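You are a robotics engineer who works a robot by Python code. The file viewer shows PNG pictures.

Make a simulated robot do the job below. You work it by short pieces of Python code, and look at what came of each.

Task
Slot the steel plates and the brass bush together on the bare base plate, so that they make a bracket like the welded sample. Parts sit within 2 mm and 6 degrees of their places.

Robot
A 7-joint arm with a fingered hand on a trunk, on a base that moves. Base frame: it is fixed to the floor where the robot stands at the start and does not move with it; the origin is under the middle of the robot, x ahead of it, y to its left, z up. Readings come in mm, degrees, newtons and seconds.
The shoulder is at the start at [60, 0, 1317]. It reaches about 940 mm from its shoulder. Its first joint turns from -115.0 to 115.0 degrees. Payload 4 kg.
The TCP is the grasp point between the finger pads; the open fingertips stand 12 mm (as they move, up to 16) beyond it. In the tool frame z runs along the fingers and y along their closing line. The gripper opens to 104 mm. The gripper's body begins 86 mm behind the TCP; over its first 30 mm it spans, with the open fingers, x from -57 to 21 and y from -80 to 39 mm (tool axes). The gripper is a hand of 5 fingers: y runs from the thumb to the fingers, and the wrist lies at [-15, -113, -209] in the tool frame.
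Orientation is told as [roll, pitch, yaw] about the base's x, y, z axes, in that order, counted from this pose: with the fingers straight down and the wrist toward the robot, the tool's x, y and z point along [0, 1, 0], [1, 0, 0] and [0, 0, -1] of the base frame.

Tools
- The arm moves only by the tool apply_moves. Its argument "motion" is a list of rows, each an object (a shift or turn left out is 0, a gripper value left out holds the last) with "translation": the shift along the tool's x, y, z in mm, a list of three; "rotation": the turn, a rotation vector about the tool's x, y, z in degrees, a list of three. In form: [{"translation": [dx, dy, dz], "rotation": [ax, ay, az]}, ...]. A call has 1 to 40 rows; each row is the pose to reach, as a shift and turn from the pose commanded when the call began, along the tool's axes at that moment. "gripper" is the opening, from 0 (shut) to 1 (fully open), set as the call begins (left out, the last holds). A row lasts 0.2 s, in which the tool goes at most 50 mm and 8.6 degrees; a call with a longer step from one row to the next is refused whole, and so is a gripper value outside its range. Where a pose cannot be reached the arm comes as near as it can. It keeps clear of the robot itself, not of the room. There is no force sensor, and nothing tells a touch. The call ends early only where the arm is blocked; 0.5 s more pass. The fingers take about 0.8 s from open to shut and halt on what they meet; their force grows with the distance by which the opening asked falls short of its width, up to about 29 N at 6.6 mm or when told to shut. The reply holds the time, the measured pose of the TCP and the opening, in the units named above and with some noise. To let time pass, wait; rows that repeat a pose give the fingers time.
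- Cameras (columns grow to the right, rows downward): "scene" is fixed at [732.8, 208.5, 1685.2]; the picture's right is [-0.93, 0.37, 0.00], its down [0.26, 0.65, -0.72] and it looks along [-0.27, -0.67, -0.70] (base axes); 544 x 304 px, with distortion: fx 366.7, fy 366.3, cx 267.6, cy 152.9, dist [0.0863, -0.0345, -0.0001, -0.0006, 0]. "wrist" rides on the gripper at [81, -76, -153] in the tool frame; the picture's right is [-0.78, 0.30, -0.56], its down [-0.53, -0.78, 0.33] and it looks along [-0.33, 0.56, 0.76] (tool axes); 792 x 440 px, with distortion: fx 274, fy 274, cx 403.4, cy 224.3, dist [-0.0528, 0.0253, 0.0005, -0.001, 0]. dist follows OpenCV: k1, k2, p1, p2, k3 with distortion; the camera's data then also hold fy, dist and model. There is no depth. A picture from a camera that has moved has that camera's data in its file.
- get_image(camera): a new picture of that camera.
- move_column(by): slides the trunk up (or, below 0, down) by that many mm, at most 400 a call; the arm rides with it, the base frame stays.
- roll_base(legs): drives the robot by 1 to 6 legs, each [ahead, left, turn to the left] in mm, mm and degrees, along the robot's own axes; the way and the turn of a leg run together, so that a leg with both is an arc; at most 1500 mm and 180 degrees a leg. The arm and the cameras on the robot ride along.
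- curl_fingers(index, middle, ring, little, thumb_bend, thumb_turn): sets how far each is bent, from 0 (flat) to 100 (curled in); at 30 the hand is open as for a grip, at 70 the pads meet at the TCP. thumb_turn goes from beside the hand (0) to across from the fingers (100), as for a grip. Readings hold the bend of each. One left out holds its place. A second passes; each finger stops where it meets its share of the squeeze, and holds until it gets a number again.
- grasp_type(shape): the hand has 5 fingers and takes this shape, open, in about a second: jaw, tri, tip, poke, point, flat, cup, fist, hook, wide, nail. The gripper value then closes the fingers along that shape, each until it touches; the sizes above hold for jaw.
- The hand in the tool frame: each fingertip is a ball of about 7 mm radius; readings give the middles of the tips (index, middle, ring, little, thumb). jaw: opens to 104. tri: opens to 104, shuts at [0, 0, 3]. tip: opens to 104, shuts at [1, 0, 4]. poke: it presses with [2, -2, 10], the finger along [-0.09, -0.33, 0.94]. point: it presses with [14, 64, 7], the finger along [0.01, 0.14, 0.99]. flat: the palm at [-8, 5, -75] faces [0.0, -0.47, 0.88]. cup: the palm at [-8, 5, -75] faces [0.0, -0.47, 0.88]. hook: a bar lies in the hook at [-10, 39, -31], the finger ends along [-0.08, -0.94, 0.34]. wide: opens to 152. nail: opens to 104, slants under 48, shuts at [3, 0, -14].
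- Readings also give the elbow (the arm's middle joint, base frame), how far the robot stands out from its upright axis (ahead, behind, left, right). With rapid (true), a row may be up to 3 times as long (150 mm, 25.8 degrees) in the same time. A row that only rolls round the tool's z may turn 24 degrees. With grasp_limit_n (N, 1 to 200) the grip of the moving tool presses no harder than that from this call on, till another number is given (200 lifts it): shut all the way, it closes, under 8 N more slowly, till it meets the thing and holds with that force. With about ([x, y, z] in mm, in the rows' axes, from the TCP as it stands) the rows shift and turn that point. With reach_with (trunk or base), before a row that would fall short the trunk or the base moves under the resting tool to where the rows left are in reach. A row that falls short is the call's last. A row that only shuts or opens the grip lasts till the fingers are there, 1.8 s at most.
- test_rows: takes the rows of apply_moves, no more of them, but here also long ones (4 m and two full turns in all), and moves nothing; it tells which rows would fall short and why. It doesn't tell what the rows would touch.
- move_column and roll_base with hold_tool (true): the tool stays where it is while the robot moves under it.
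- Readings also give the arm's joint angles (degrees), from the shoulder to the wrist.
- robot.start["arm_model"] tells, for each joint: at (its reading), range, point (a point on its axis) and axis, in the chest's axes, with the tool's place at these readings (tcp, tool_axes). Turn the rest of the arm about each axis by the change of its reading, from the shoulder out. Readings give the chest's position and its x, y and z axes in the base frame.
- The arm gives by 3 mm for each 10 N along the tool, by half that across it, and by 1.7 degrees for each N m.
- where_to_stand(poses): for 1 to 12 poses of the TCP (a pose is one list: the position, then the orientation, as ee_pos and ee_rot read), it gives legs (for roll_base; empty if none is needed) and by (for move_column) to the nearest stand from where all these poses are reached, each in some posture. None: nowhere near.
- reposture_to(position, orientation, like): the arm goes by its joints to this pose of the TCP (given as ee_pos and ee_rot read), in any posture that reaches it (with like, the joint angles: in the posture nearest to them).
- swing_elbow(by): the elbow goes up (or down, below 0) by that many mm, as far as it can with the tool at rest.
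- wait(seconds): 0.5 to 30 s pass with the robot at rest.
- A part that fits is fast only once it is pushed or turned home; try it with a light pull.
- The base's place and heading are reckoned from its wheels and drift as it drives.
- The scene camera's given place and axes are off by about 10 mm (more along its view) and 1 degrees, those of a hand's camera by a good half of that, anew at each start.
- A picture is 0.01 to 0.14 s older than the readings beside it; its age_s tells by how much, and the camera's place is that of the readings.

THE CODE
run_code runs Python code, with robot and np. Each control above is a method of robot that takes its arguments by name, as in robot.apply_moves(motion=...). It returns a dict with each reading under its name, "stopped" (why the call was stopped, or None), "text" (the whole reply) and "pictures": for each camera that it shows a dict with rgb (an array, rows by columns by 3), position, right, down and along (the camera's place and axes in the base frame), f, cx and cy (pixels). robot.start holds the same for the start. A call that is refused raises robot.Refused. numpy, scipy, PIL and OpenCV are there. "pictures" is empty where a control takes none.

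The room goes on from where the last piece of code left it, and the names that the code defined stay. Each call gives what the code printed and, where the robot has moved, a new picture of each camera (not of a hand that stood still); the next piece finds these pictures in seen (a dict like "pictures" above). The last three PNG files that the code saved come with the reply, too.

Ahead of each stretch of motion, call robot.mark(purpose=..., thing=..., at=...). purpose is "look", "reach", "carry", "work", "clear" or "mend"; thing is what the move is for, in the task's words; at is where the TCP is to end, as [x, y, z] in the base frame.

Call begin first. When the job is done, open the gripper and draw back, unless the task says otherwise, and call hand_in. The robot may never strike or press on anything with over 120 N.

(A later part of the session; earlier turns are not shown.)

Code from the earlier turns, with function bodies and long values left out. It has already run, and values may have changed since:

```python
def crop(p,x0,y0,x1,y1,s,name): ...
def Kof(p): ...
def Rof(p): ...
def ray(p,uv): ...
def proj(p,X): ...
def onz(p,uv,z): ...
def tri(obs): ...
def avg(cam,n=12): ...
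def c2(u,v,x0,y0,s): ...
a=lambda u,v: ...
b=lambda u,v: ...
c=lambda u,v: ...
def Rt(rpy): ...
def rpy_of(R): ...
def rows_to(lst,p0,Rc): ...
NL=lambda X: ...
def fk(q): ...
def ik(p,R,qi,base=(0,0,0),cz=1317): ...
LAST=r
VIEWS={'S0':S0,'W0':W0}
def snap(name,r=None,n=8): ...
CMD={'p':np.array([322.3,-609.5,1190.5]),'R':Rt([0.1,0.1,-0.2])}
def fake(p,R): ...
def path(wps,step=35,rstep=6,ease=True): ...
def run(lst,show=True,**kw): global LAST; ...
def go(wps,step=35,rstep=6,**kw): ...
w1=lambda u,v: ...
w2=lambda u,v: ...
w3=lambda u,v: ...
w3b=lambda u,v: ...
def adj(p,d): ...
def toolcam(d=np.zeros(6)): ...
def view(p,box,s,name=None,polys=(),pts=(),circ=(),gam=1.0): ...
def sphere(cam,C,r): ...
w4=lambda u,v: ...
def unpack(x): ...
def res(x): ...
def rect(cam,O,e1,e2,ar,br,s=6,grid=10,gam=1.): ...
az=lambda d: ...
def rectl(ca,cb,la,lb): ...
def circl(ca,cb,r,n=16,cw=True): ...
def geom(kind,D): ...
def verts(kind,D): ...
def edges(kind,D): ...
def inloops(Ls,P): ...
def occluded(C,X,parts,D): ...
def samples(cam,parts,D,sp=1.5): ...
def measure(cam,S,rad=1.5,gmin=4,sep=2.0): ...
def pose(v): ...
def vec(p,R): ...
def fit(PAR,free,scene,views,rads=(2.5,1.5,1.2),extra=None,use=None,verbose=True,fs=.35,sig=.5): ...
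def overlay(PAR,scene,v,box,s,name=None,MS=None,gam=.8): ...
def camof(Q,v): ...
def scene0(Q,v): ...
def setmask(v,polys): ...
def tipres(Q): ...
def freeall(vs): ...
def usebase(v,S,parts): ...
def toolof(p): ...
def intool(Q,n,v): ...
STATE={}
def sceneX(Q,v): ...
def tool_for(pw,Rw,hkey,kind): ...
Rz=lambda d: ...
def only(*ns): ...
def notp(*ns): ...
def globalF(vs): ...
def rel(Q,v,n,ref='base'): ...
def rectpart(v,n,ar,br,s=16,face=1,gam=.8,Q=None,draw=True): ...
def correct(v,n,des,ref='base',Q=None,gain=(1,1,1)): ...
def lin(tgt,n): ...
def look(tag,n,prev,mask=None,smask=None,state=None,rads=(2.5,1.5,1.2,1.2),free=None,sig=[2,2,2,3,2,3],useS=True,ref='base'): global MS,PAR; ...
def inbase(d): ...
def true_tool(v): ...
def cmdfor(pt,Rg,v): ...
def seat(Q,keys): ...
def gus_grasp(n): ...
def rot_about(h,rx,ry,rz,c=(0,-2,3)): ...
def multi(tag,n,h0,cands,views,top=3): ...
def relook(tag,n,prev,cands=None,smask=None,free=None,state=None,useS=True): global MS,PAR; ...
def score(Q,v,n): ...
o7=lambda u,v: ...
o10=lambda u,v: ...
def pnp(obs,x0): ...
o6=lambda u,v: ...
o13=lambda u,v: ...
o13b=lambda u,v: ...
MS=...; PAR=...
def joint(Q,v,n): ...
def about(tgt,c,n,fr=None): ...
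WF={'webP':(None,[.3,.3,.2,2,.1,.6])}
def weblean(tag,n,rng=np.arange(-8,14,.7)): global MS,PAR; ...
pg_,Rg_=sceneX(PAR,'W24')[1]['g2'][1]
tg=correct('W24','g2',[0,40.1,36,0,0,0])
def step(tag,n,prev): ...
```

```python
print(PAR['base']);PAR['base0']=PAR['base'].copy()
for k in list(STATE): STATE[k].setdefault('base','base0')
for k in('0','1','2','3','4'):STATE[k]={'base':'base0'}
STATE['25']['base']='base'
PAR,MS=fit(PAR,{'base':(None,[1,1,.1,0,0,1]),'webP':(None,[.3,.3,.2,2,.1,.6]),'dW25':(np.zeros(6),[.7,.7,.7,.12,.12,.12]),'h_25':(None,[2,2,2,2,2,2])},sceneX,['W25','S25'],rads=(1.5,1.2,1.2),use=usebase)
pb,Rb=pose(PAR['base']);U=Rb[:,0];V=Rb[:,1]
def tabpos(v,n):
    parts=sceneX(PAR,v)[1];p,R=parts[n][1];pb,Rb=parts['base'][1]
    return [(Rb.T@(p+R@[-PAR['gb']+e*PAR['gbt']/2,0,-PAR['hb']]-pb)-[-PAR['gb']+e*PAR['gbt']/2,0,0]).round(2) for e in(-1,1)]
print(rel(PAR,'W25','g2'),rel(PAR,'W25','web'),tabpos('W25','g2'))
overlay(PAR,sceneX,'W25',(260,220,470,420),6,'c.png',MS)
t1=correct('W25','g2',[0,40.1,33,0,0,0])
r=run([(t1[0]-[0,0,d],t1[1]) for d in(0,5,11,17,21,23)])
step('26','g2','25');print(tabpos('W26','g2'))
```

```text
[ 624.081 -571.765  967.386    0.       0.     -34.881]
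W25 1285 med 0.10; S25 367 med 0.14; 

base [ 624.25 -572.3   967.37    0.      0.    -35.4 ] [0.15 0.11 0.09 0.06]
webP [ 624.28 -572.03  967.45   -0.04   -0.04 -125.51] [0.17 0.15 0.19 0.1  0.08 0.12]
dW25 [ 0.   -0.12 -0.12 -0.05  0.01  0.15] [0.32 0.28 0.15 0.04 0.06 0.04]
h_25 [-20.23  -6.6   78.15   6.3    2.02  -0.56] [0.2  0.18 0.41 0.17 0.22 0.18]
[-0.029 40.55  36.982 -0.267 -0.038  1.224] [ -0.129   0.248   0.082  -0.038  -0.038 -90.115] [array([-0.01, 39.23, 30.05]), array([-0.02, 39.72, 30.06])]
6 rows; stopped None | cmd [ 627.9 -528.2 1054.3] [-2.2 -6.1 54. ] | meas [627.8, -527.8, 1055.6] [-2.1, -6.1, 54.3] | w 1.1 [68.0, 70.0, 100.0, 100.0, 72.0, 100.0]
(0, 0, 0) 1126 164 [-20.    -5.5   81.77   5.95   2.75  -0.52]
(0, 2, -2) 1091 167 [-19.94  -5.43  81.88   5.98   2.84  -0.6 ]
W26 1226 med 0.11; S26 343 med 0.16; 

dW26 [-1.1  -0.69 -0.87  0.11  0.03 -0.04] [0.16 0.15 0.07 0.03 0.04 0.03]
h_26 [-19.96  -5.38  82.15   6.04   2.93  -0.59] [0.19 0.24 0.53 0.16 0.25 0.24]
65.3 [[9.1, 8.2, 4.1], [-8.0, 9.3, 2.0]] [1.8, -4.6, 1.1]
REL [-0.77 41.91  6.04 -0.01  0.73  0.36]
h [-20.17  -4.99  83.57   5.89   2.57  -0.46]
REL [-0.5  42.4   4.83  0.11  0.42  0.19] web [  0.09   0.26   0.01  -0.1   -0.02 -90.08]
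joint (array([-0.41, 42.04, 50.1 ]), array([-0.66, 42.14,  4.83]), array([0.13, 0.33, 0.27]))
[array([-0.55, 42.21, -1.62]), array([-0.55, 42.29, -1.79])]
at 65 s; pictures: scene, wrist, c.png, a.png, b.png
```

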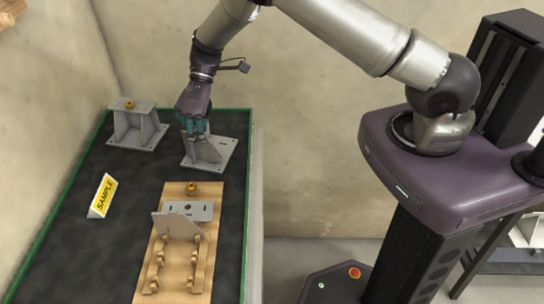

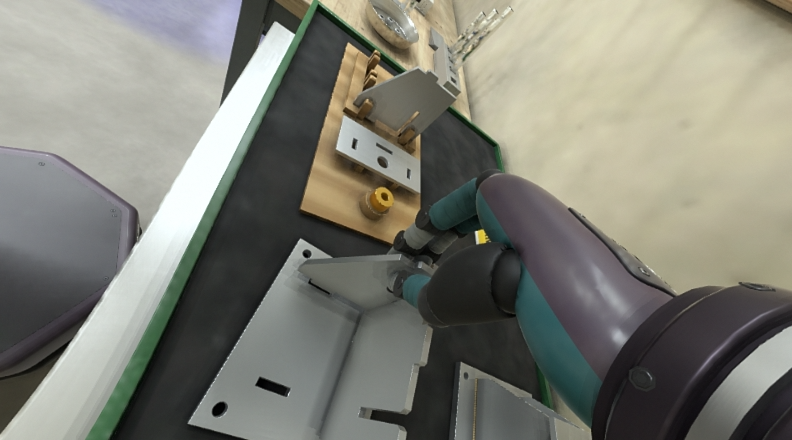

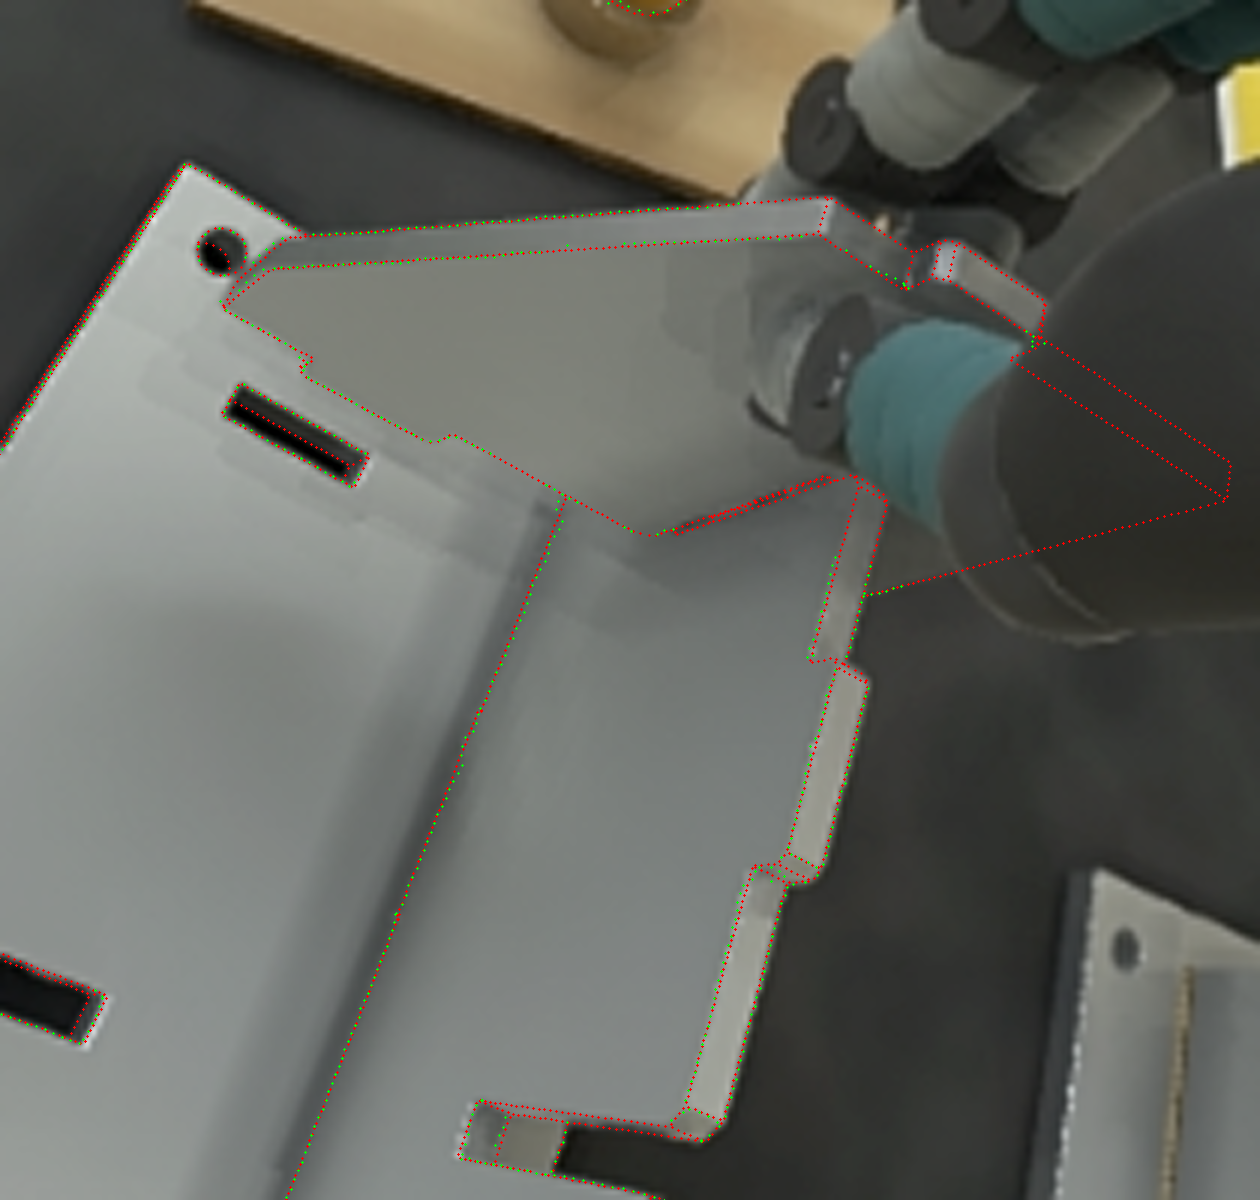

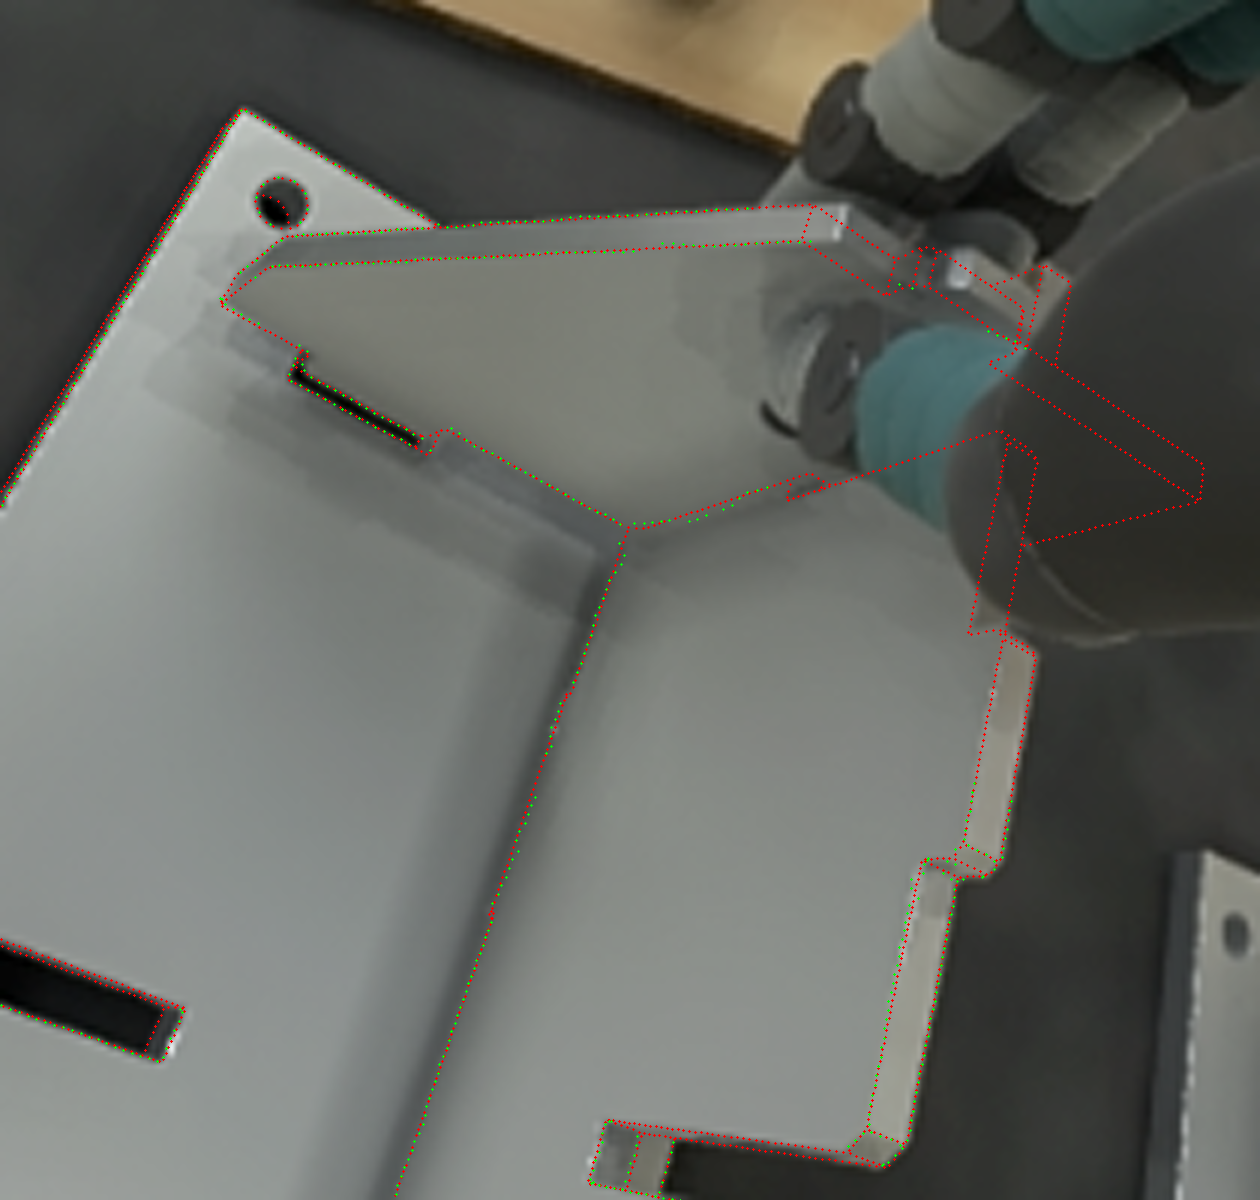

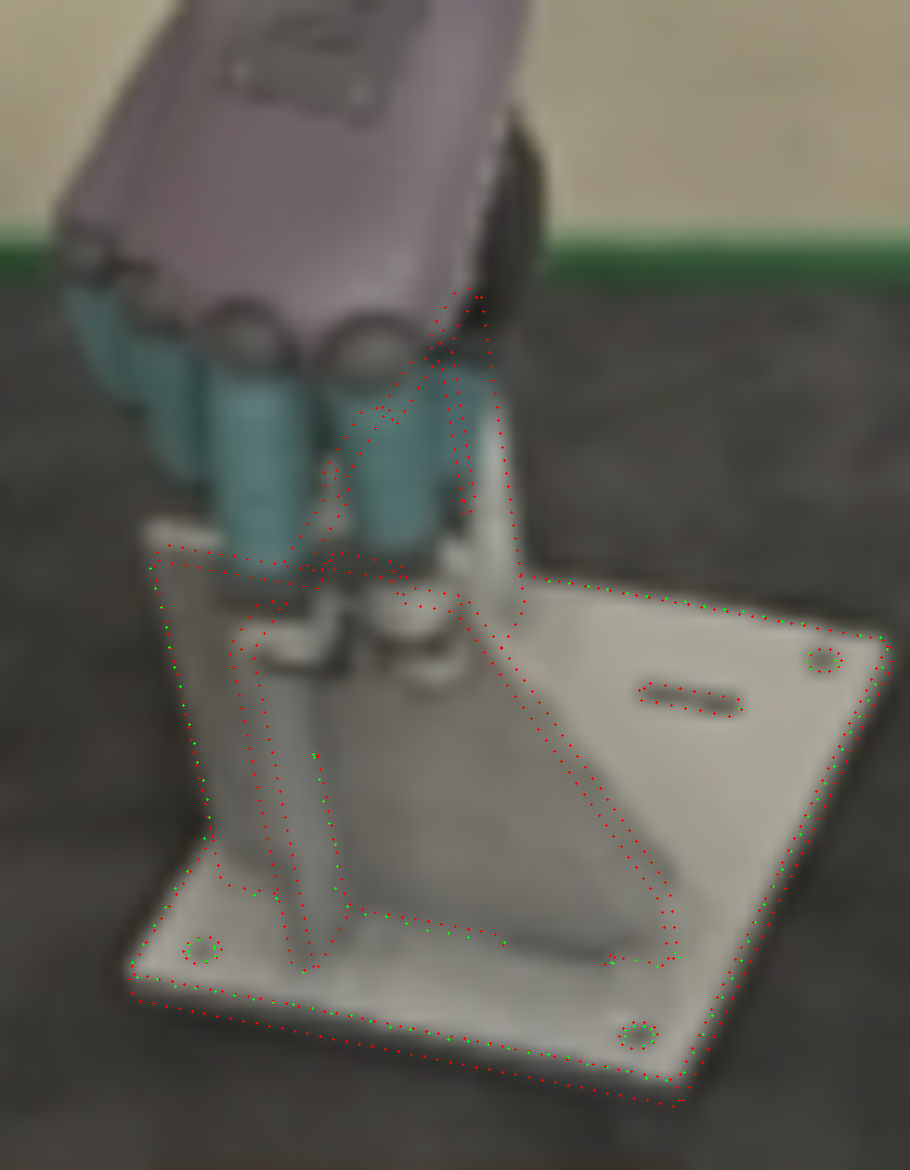

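```python
THUMB=[[(421,290),(432,268),(452,250),(470,245),(475,168),(505,168),(580,205),(680,290),(792,275),(792,440),(585,440),(590,400),(550,380),(517,325),(470,345),(440,335),(420,318)],[(385,285),(392,273),(410,272),(430,278),(425,316),(388,298)]]
def jres(tag,n,sv,s=.35):
    def f(Q):
        parts=sceneX(Q,'W'+tag)[1];p,R=parts[n][1];pw,Rw=parts['web'][1];Rw=Rw@Rz(90)
        a_=Rw.T@(p+R@[0,0,Q['H']*.7]-pw);b_=Rw.T@(p-pw);return np.array([a_[1]-sv*Q['gv'],b_[0]])/s
    return f
def refit(tag,n,h0,sv=None,sig=[1.5,1.5,.8,2,2,2],rads=(2.5,1.5,1.2,1.2),base=False):
    global PAR,MS
    PAR['h_'+tag]=np.array(h0,float);Fq={'webP':(None,[.3,.3,.2,2,.1,.6]),'dW'+tag:(np.zeros(6),[.7,.7,.7,.12,.12,.12]),'h_'+tag:(np.array(h0,float),sig)}
    if base:Fq['base']=(None,[.5,.5,.05,0,0,.5])
    PAR,MS=fit(PAR,Fq,sceneX,['W'+tag,'S'+tag],rads=rads,use=usebase,extra=jres(tag,n,sv) if sv else None,verbose=False)
    print('h',PAR['h_'+tag].round(2),'n',[(MS[v]['part']==n).sum() for v in MS]);print('REL',rel(PAR,'W'+tag,n).round(2),'web',rel(PAR,'W'+tag,'web').round(2));print('joint',joint(PAR,'W'+tag,n),'tab',tabpos('W'+tag,n))
setmask('W26',THUMB);refit('26','g2',PAR['h_25']+[0,.3,0,0,.5,0],1,rads=(1.5,1.2,1.2))
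overlay(PAR,sceneX,'W26',(285,235,455,335),9,'a.png',MS);overlay(PAR,sceneX,'S26',(170,90,240,180),13,'b.png',MS);view(VIEWS['W26'],(290,260,370,320),15,'c.png',gam=.8);
```

```text
h [-20.53  -6.87  78.31   6.56   3.16  -0.1 ] n [np.int64(248), np.int64(27)]
REL [-0.34 39.98  9.85 -0.54  1.05 -0.1 ] web [  0.02   0.31   0.09  -0.11   0.01 -90.03]
joint (array([ 0.34, 40.11, 55.02]), array([-0.4 , 39.68,  9.76]), array([-0.55,  0.94, -0.08])) tab [array([-0.46, 40.03,  4.06]), array([-0.46, 39.99,  3.65])]
at 65 s; pictures: a.png, b.png, c.png
```

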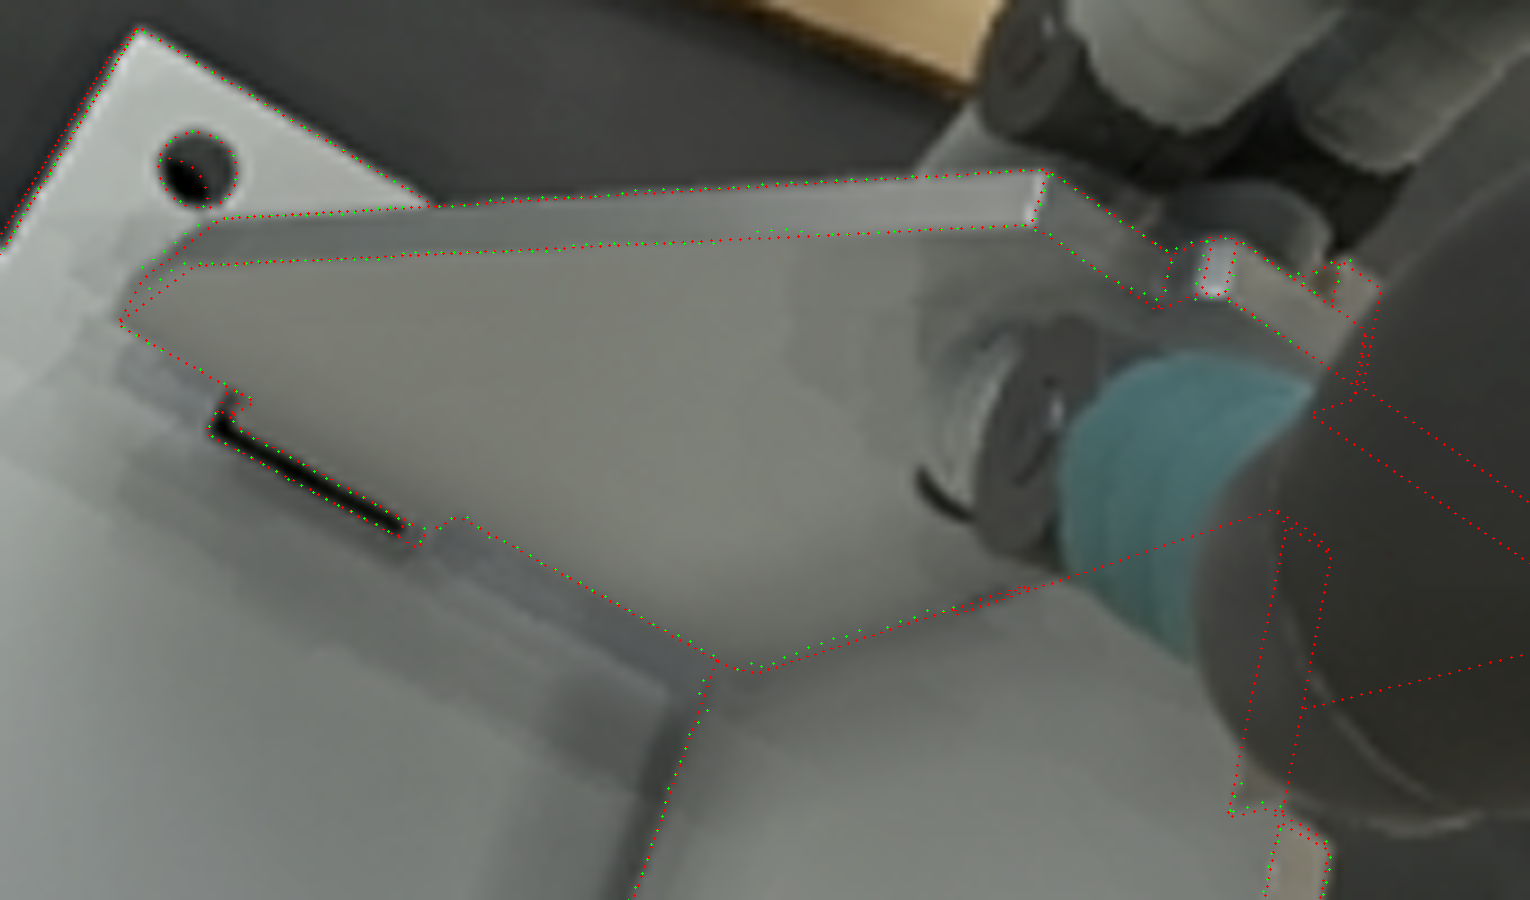

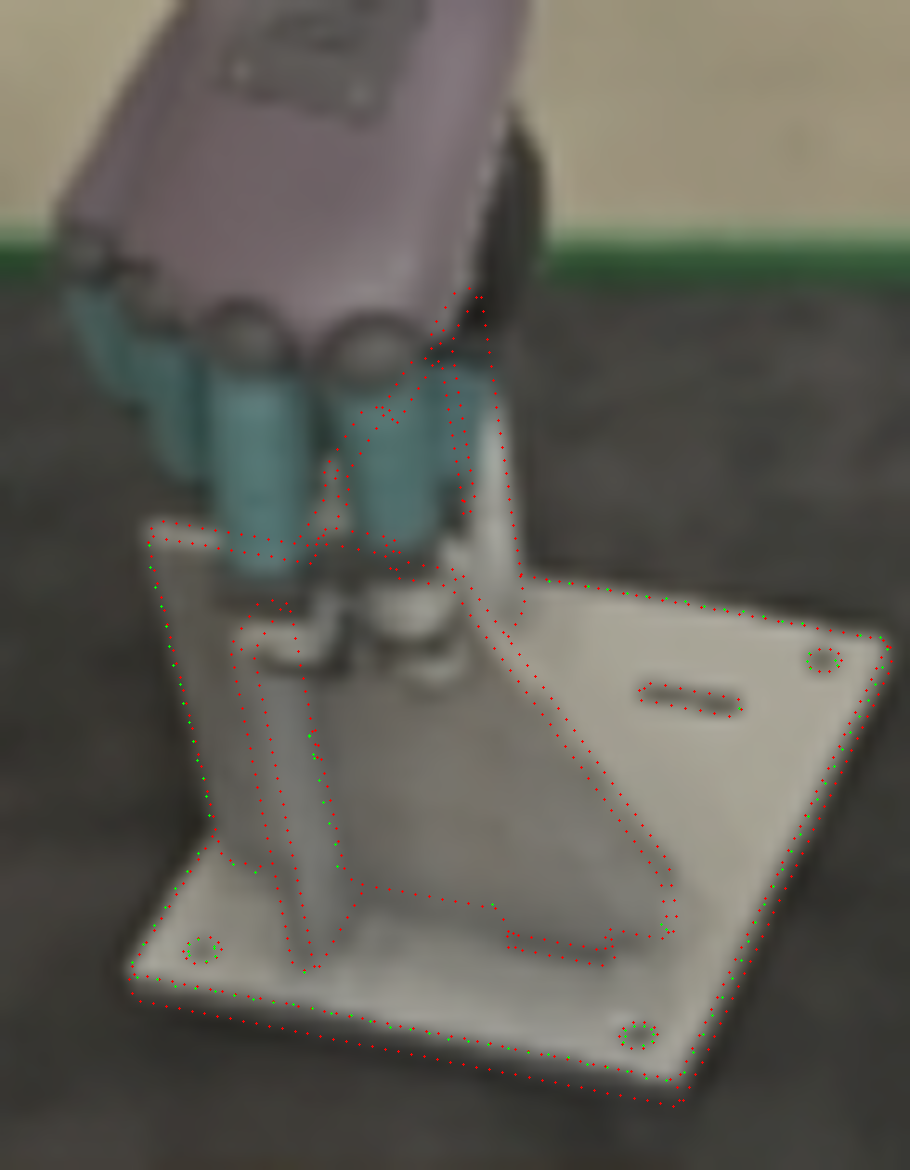

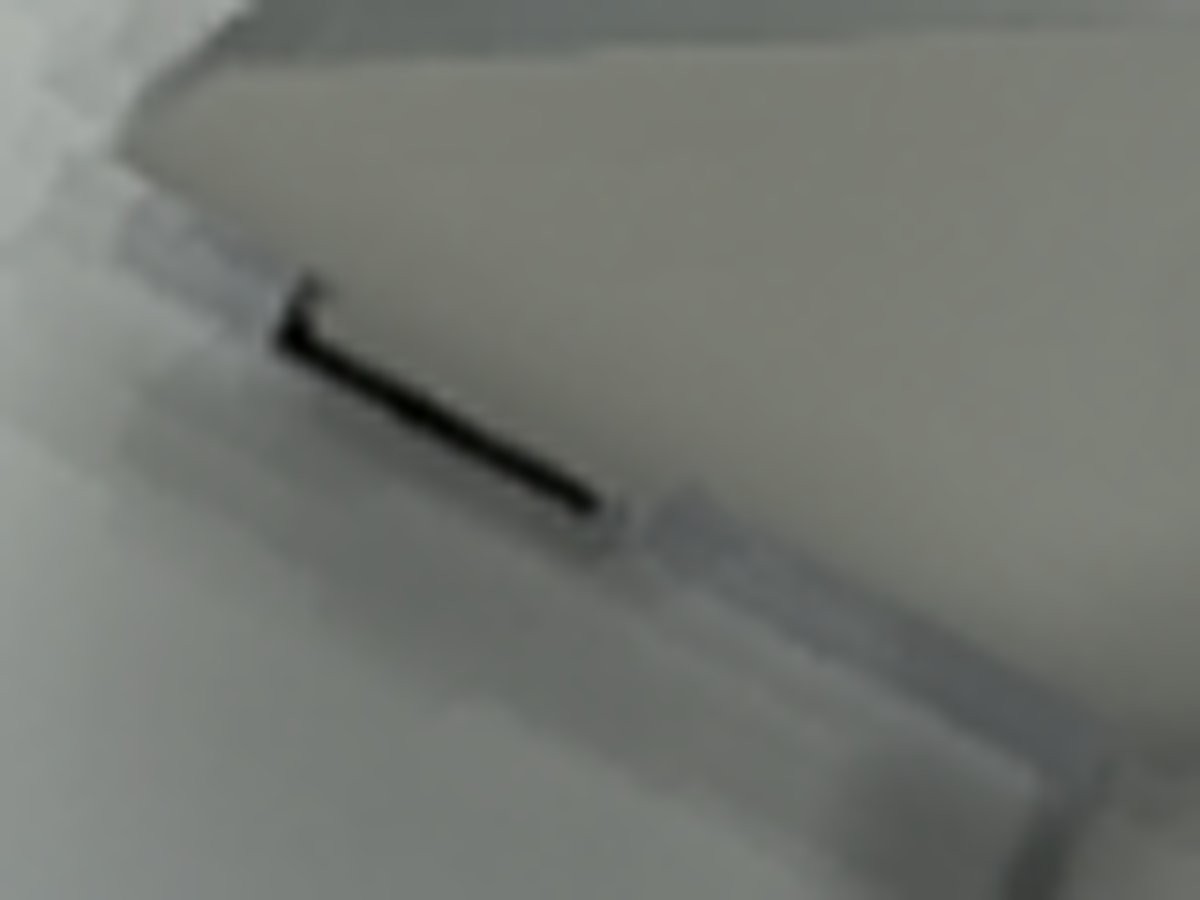

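```python
t1=correct('W26','g2',[0,40.1,8.5,-.3,0.2,0])
r=run([(t1[0]-[0,0,d],t1[1]) for d in(0,2,4,5.5)])
def quick(tag,n,prev,sv,**kw):
    w,s=snap(tag);STATE[tag]=dict(STATE[prev]);STATE[tag][n]='h_'+tag;PAR['dW'+tag]=np.zeros(6);PAR['h_'+tag]=PAR['h_'+prev].copy();VIEWS['W'+tag]['mask']=VIEWS['W'+prev]['mask']
    uv=proj(camof(PAR,'S'+tag),toolof(w)[0]);setmask('S'+tag,[uv+np.array([[-26,-70],[24,-70],[13,-8],[11,9],[-10,9],[-13,-3],[-24,-9]])])
    print(LAST['clock'],LAST['fingertips'][:2],LAST['fingertips'][4]);refit(tag,n,PAR['h_'+prev],sv,**kw)
    overlay(PAR,sceneX,'W'+tag,(280,230,460,360),8,'a.png',MS);view(VIEWS['W'+tag],(290,250,400,325),12,'c.png',gam=.8)
quick('27','g2','26',1)
```

```text
4 rows; stopped None | cmd [ 627.1 -527.9 1047.1] [-3.1 -6.3 54.2] | meas [626.9, -527.6, 1051.6] [-3.0, -6.3, 54.4] | w 1.7 [69.0, 70.0, 100.0, 100.0, 71.0, 100.0]
66.4 [[7.9, 8.5, 4.1], [-8.0, 9.3, 2.0]] [0.9, -5.4, 2.7]
h [-19.63  -7.35  78.4    7.35   4.63  -1.39] n [np.int64(262), np.int64(28)]
REL [-0.19 39.3   6.43 -1.13  1.4   1.32] web [  0.02   0.36   0.17  -0.79   0.03 -90.09]
joint (array([ 0.1 , 39.89, 51.5 ]), array([-0.36, 38.95,  6.24]), array([-1.18,  0.62,  1.41])) tab [array([-0.32, 37.77,  1.01]), array([-0.34, 38.29,  0.46])]
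at 66 s; pictures: scene, wrist, a.png, c.png
```

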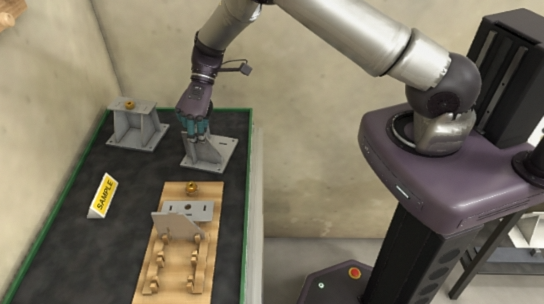

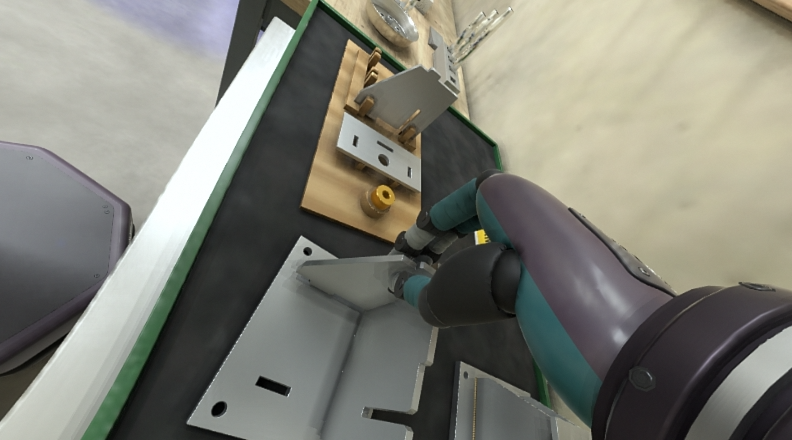

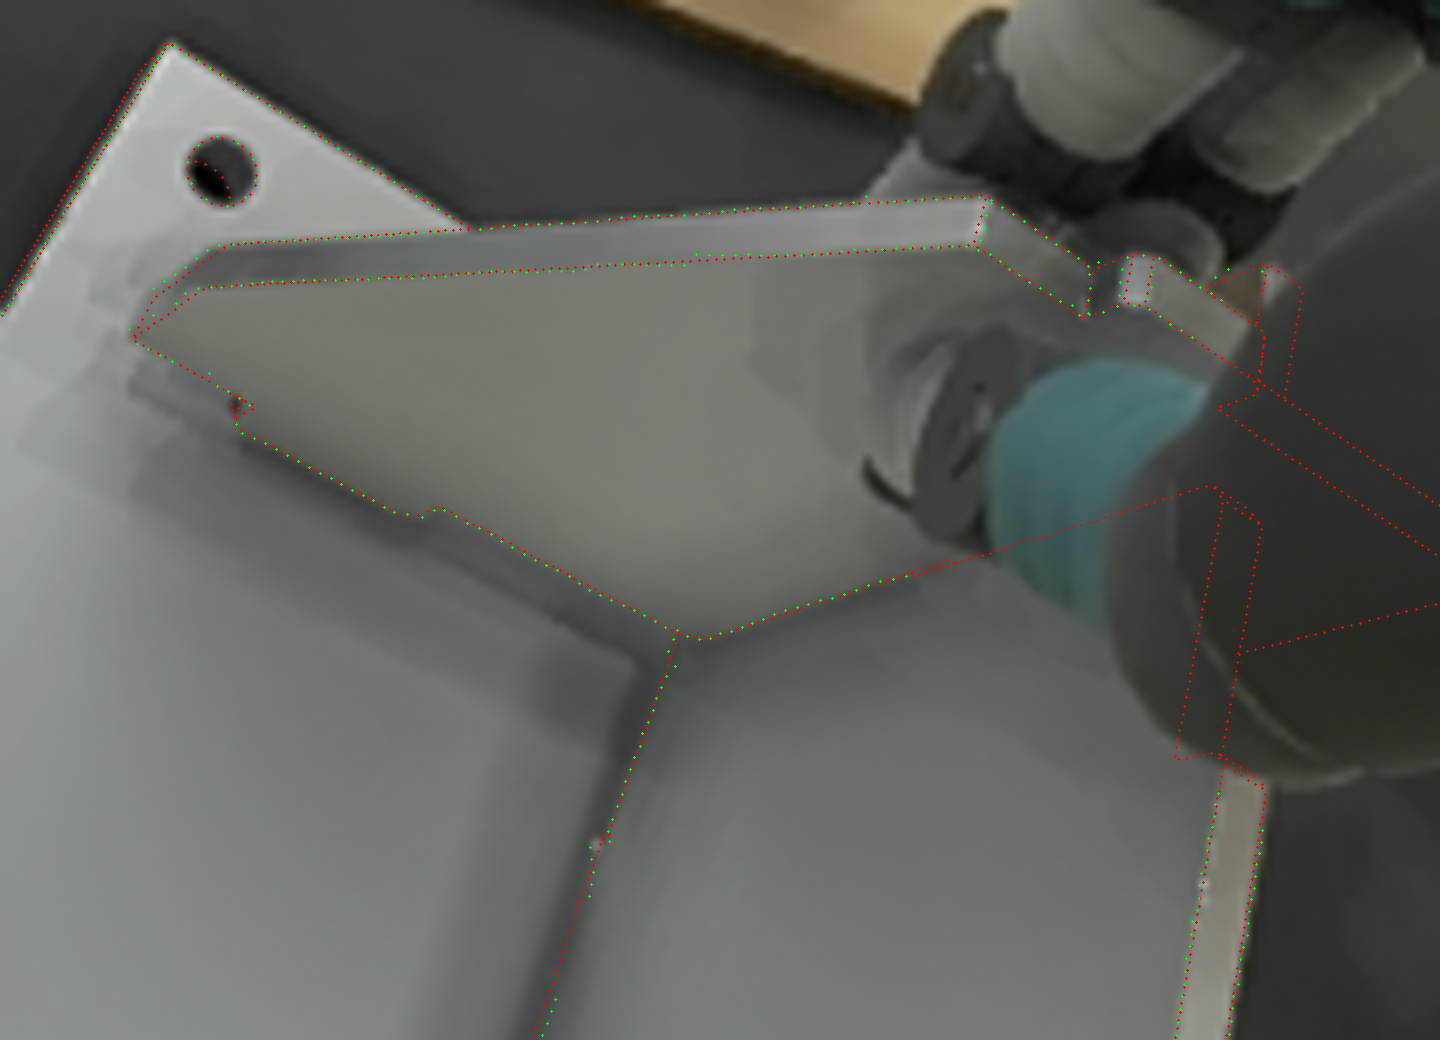

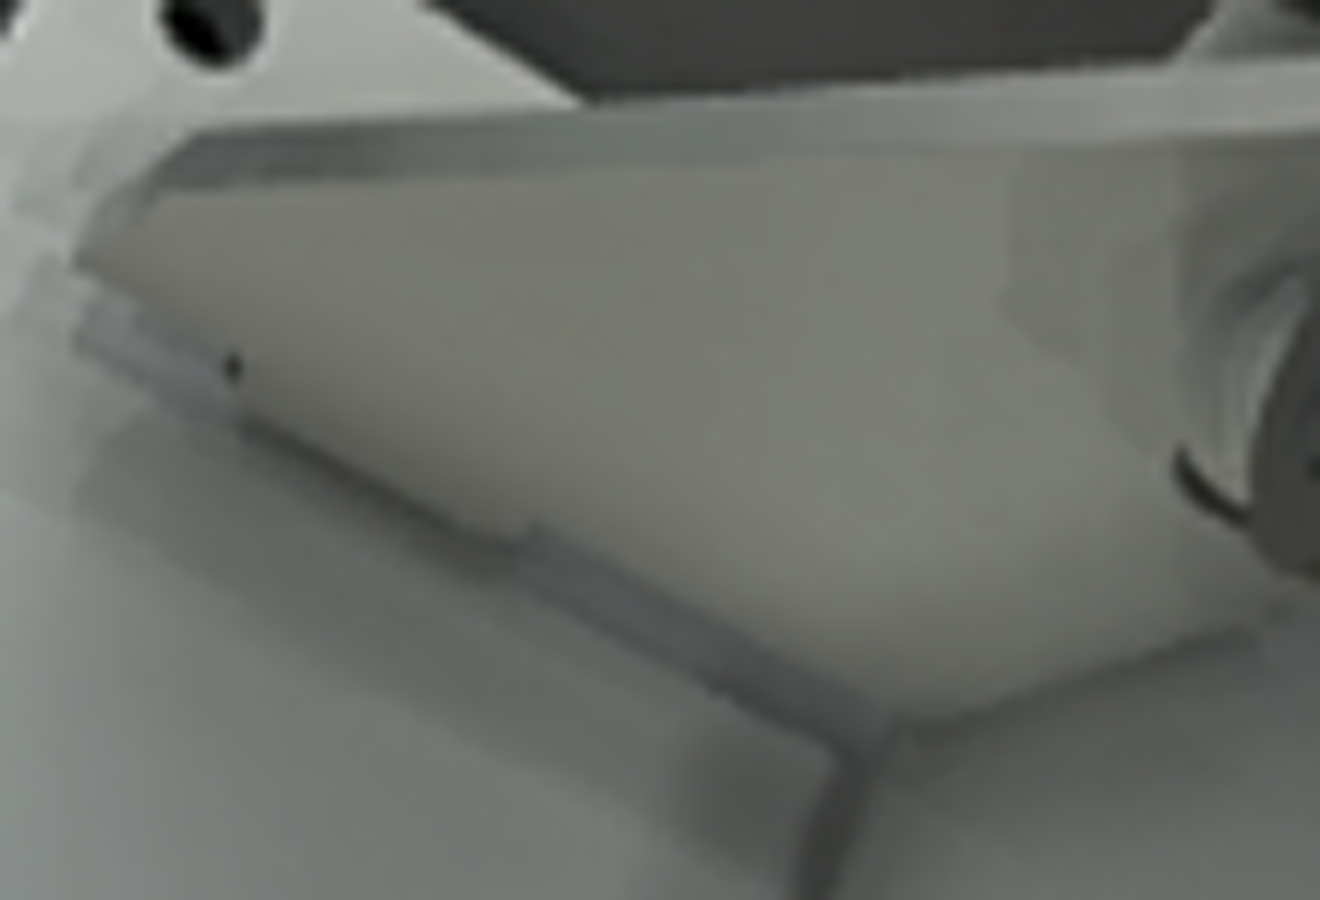

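```python
pg_,Rg_=sceneX(PAR,'W27')[1]['g2'][1]
t1=correct('W27','g2',[0,40.2,9.0,0,0.5,-1.5])
lst=about(t1,pg_,4,[.15,.45,.75,1]);lst[0]=(lst[0][0]+[0,0,1.4],lst[0][1]);lst[1]=(lst[1][0]+[0,0,.9],lst[1][1]);lst[2]=(lst[2][0]+[0,0,.4],lst[2][1])
r=run(lst)
quick('28','g2','27',1)
```

```text
4 rows; stopped None | cmd [ 626.6 -526.8 1049.3] [-3.9 -7.5 51.4] | meas [627.0, -527.4, 1052.7] [-3.9, -7.4, 51.5] | w 2.2 [70.0, 69.0, 100.0, 100.0, 71.0, 100.0]
67.7 [[7.7, 6.8, 3.6], [-8.0, 9.3, 2.0]] [-0.4, -4.9, 2.2]
h [-19.36  -7.93  78.5    8.4    5.49  -3.9 ] n [np.int64(264), np.int64(28)]
REL [-0.32 39.19  6.59 -1.34  1.23  0.99] web [  0.05   0.45   0.23  -0.46   0.04 -89.87]
joint (array([ 0.26, 39.84, 51.59]), array([-0.34, 38.74,  6.33]), array([-1.38,  0.77,  0.85])) tab [array([-0.44, 37.99,  1.  ]), array([-0.45, 38.38,  0.51])]
at 68 s; pictures: scene, wrist, a.png, c.png
```

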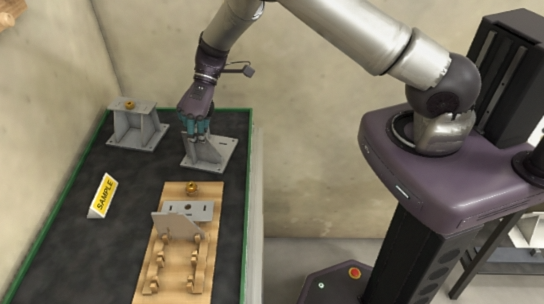

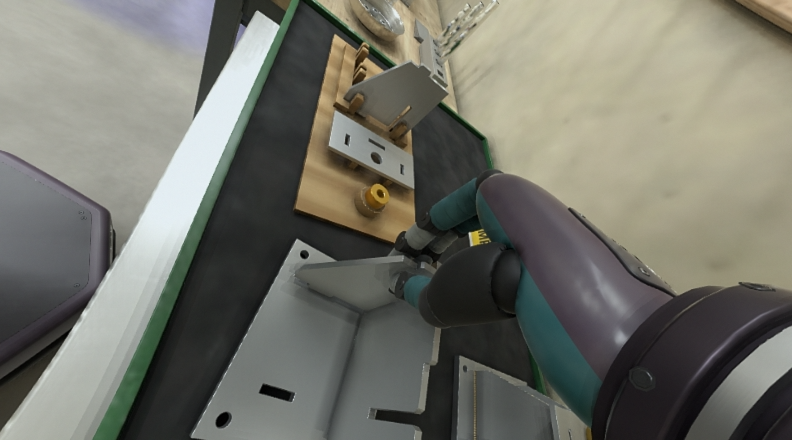

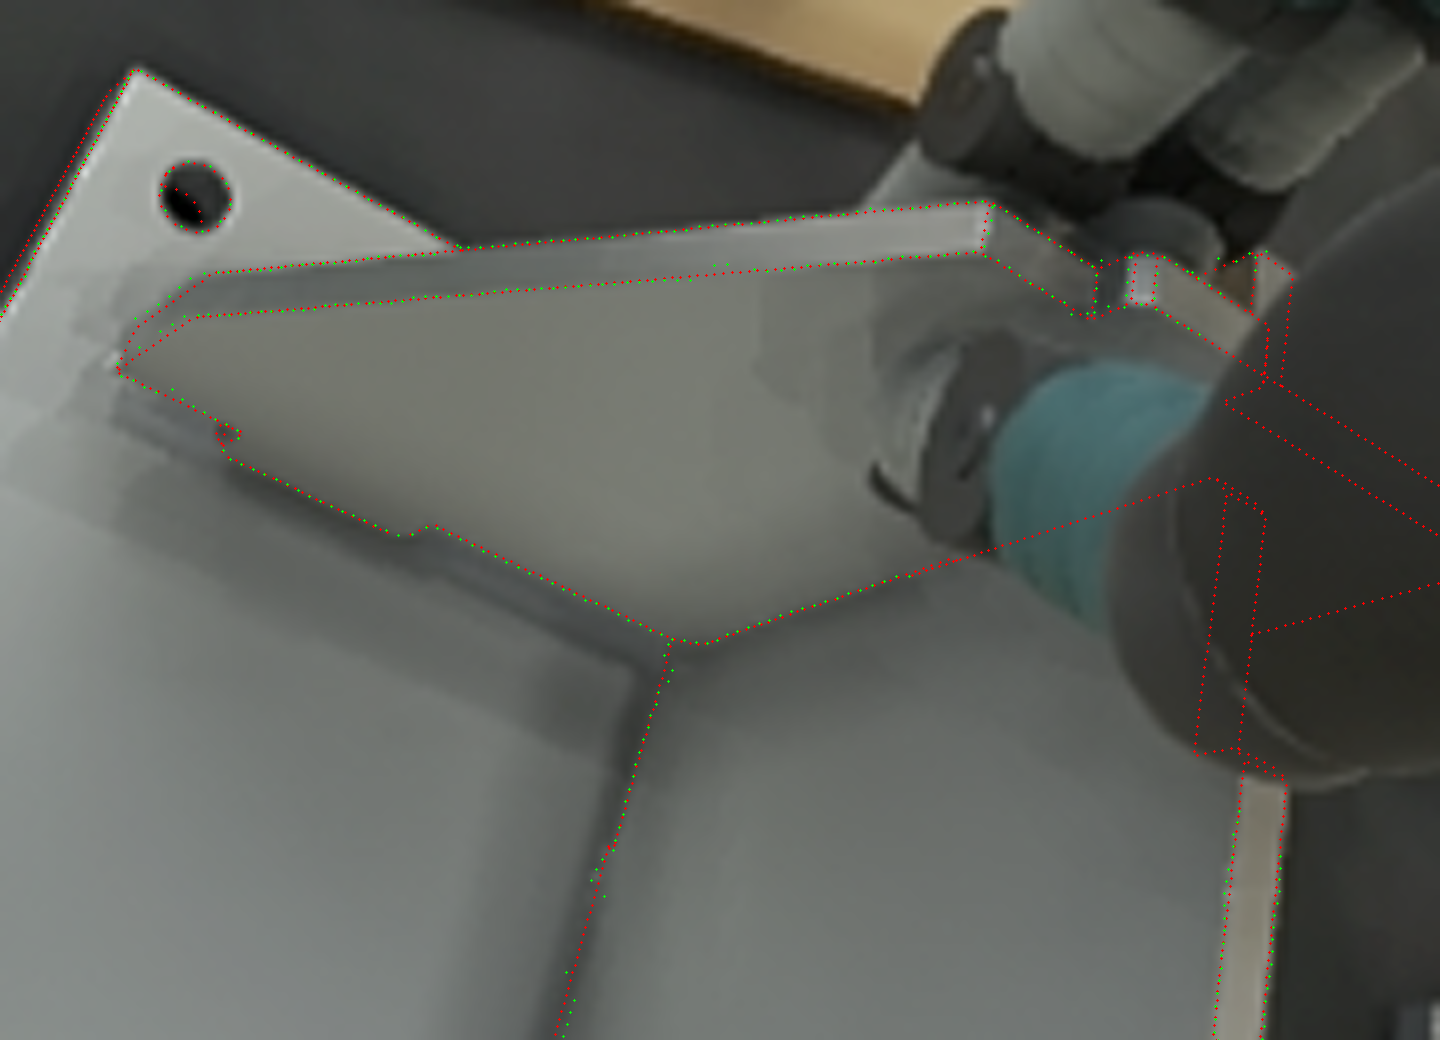

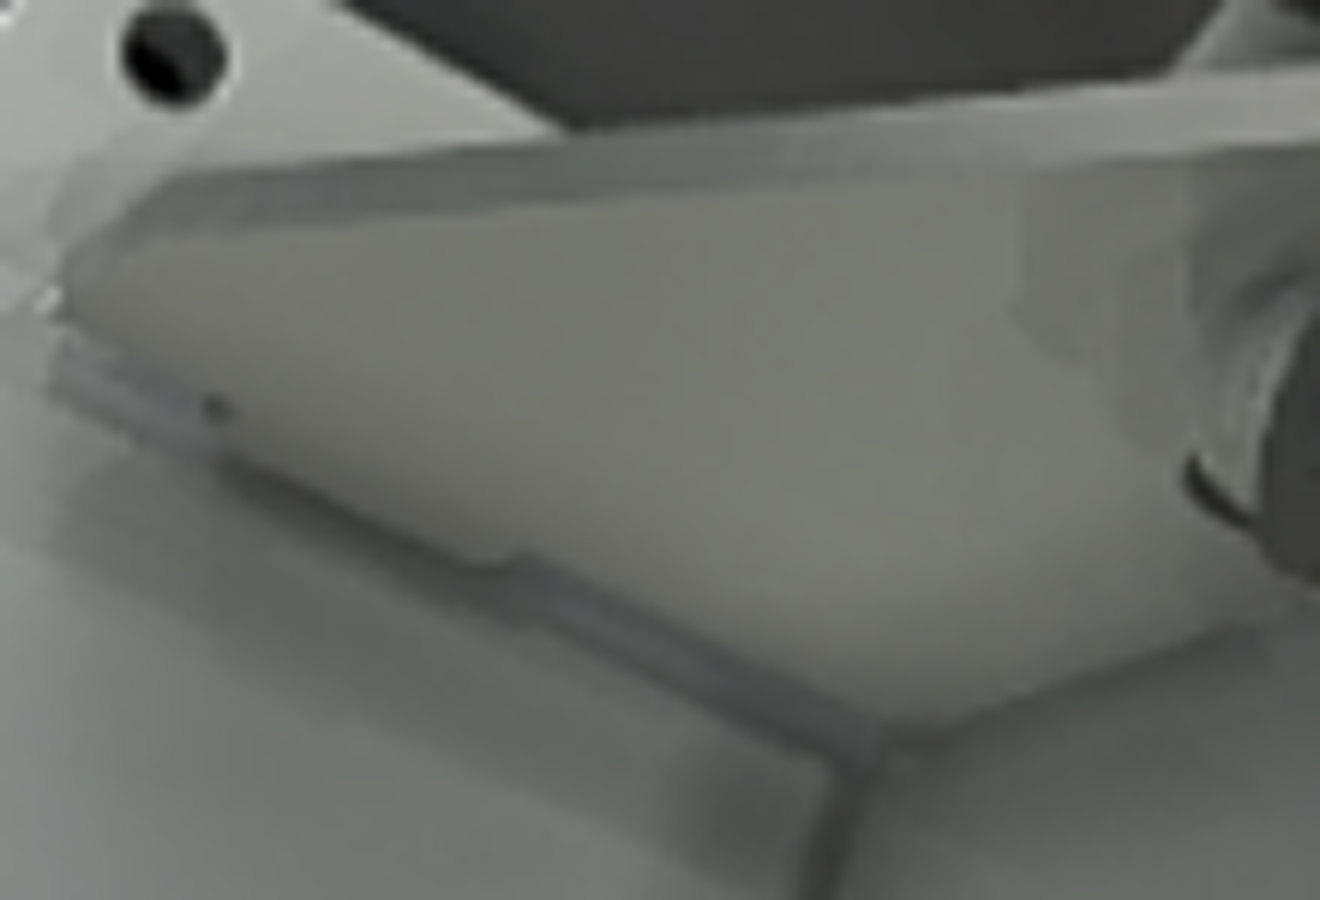

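```python
r=run([(CMD['p']+[0,0,d]+V*e,CMD['R']) for d,e in((2,.2),(3.4,.4))])
quick('29','g2','28',1)
```

```text
2 rows; stopped None | cmd [ 626.8 -526.5 1052.7] [-3.9 -7.5 51.4] | meas [626.5, -525.2, 1051.9] [-3.8, -7.3, 51.4] | w 2.2 [70.0, 69.0, 100.0, 100.0, 71.0, 100.0]
68.4 [[7.4, 8.4, 4.2], [-8.0, 9.3, 2.0]] [-0.4, -4.9, 2.2]
h [-19.54  -7.13  78.75   7.26   4.96  -2.49] n [np.int64(258), np.int64(30)]
REL [-0.46 40.73  6.98 -0.18  0.88 -0.62] web [  0.03   0.51   0.3   -0.05   0.08 -89.83]
joint (array([ 0.29, 40.43, 51.89]), array([-0.37, 40.23,  6.62]), array([-0.26,  0.84, -0.8 ])) tab [array([-0.55, 41.37,  1.01]), array([-0.56, 41.12,  0.67])]
at 68 s; pictures: scene, wrist, a.png, c.png
```

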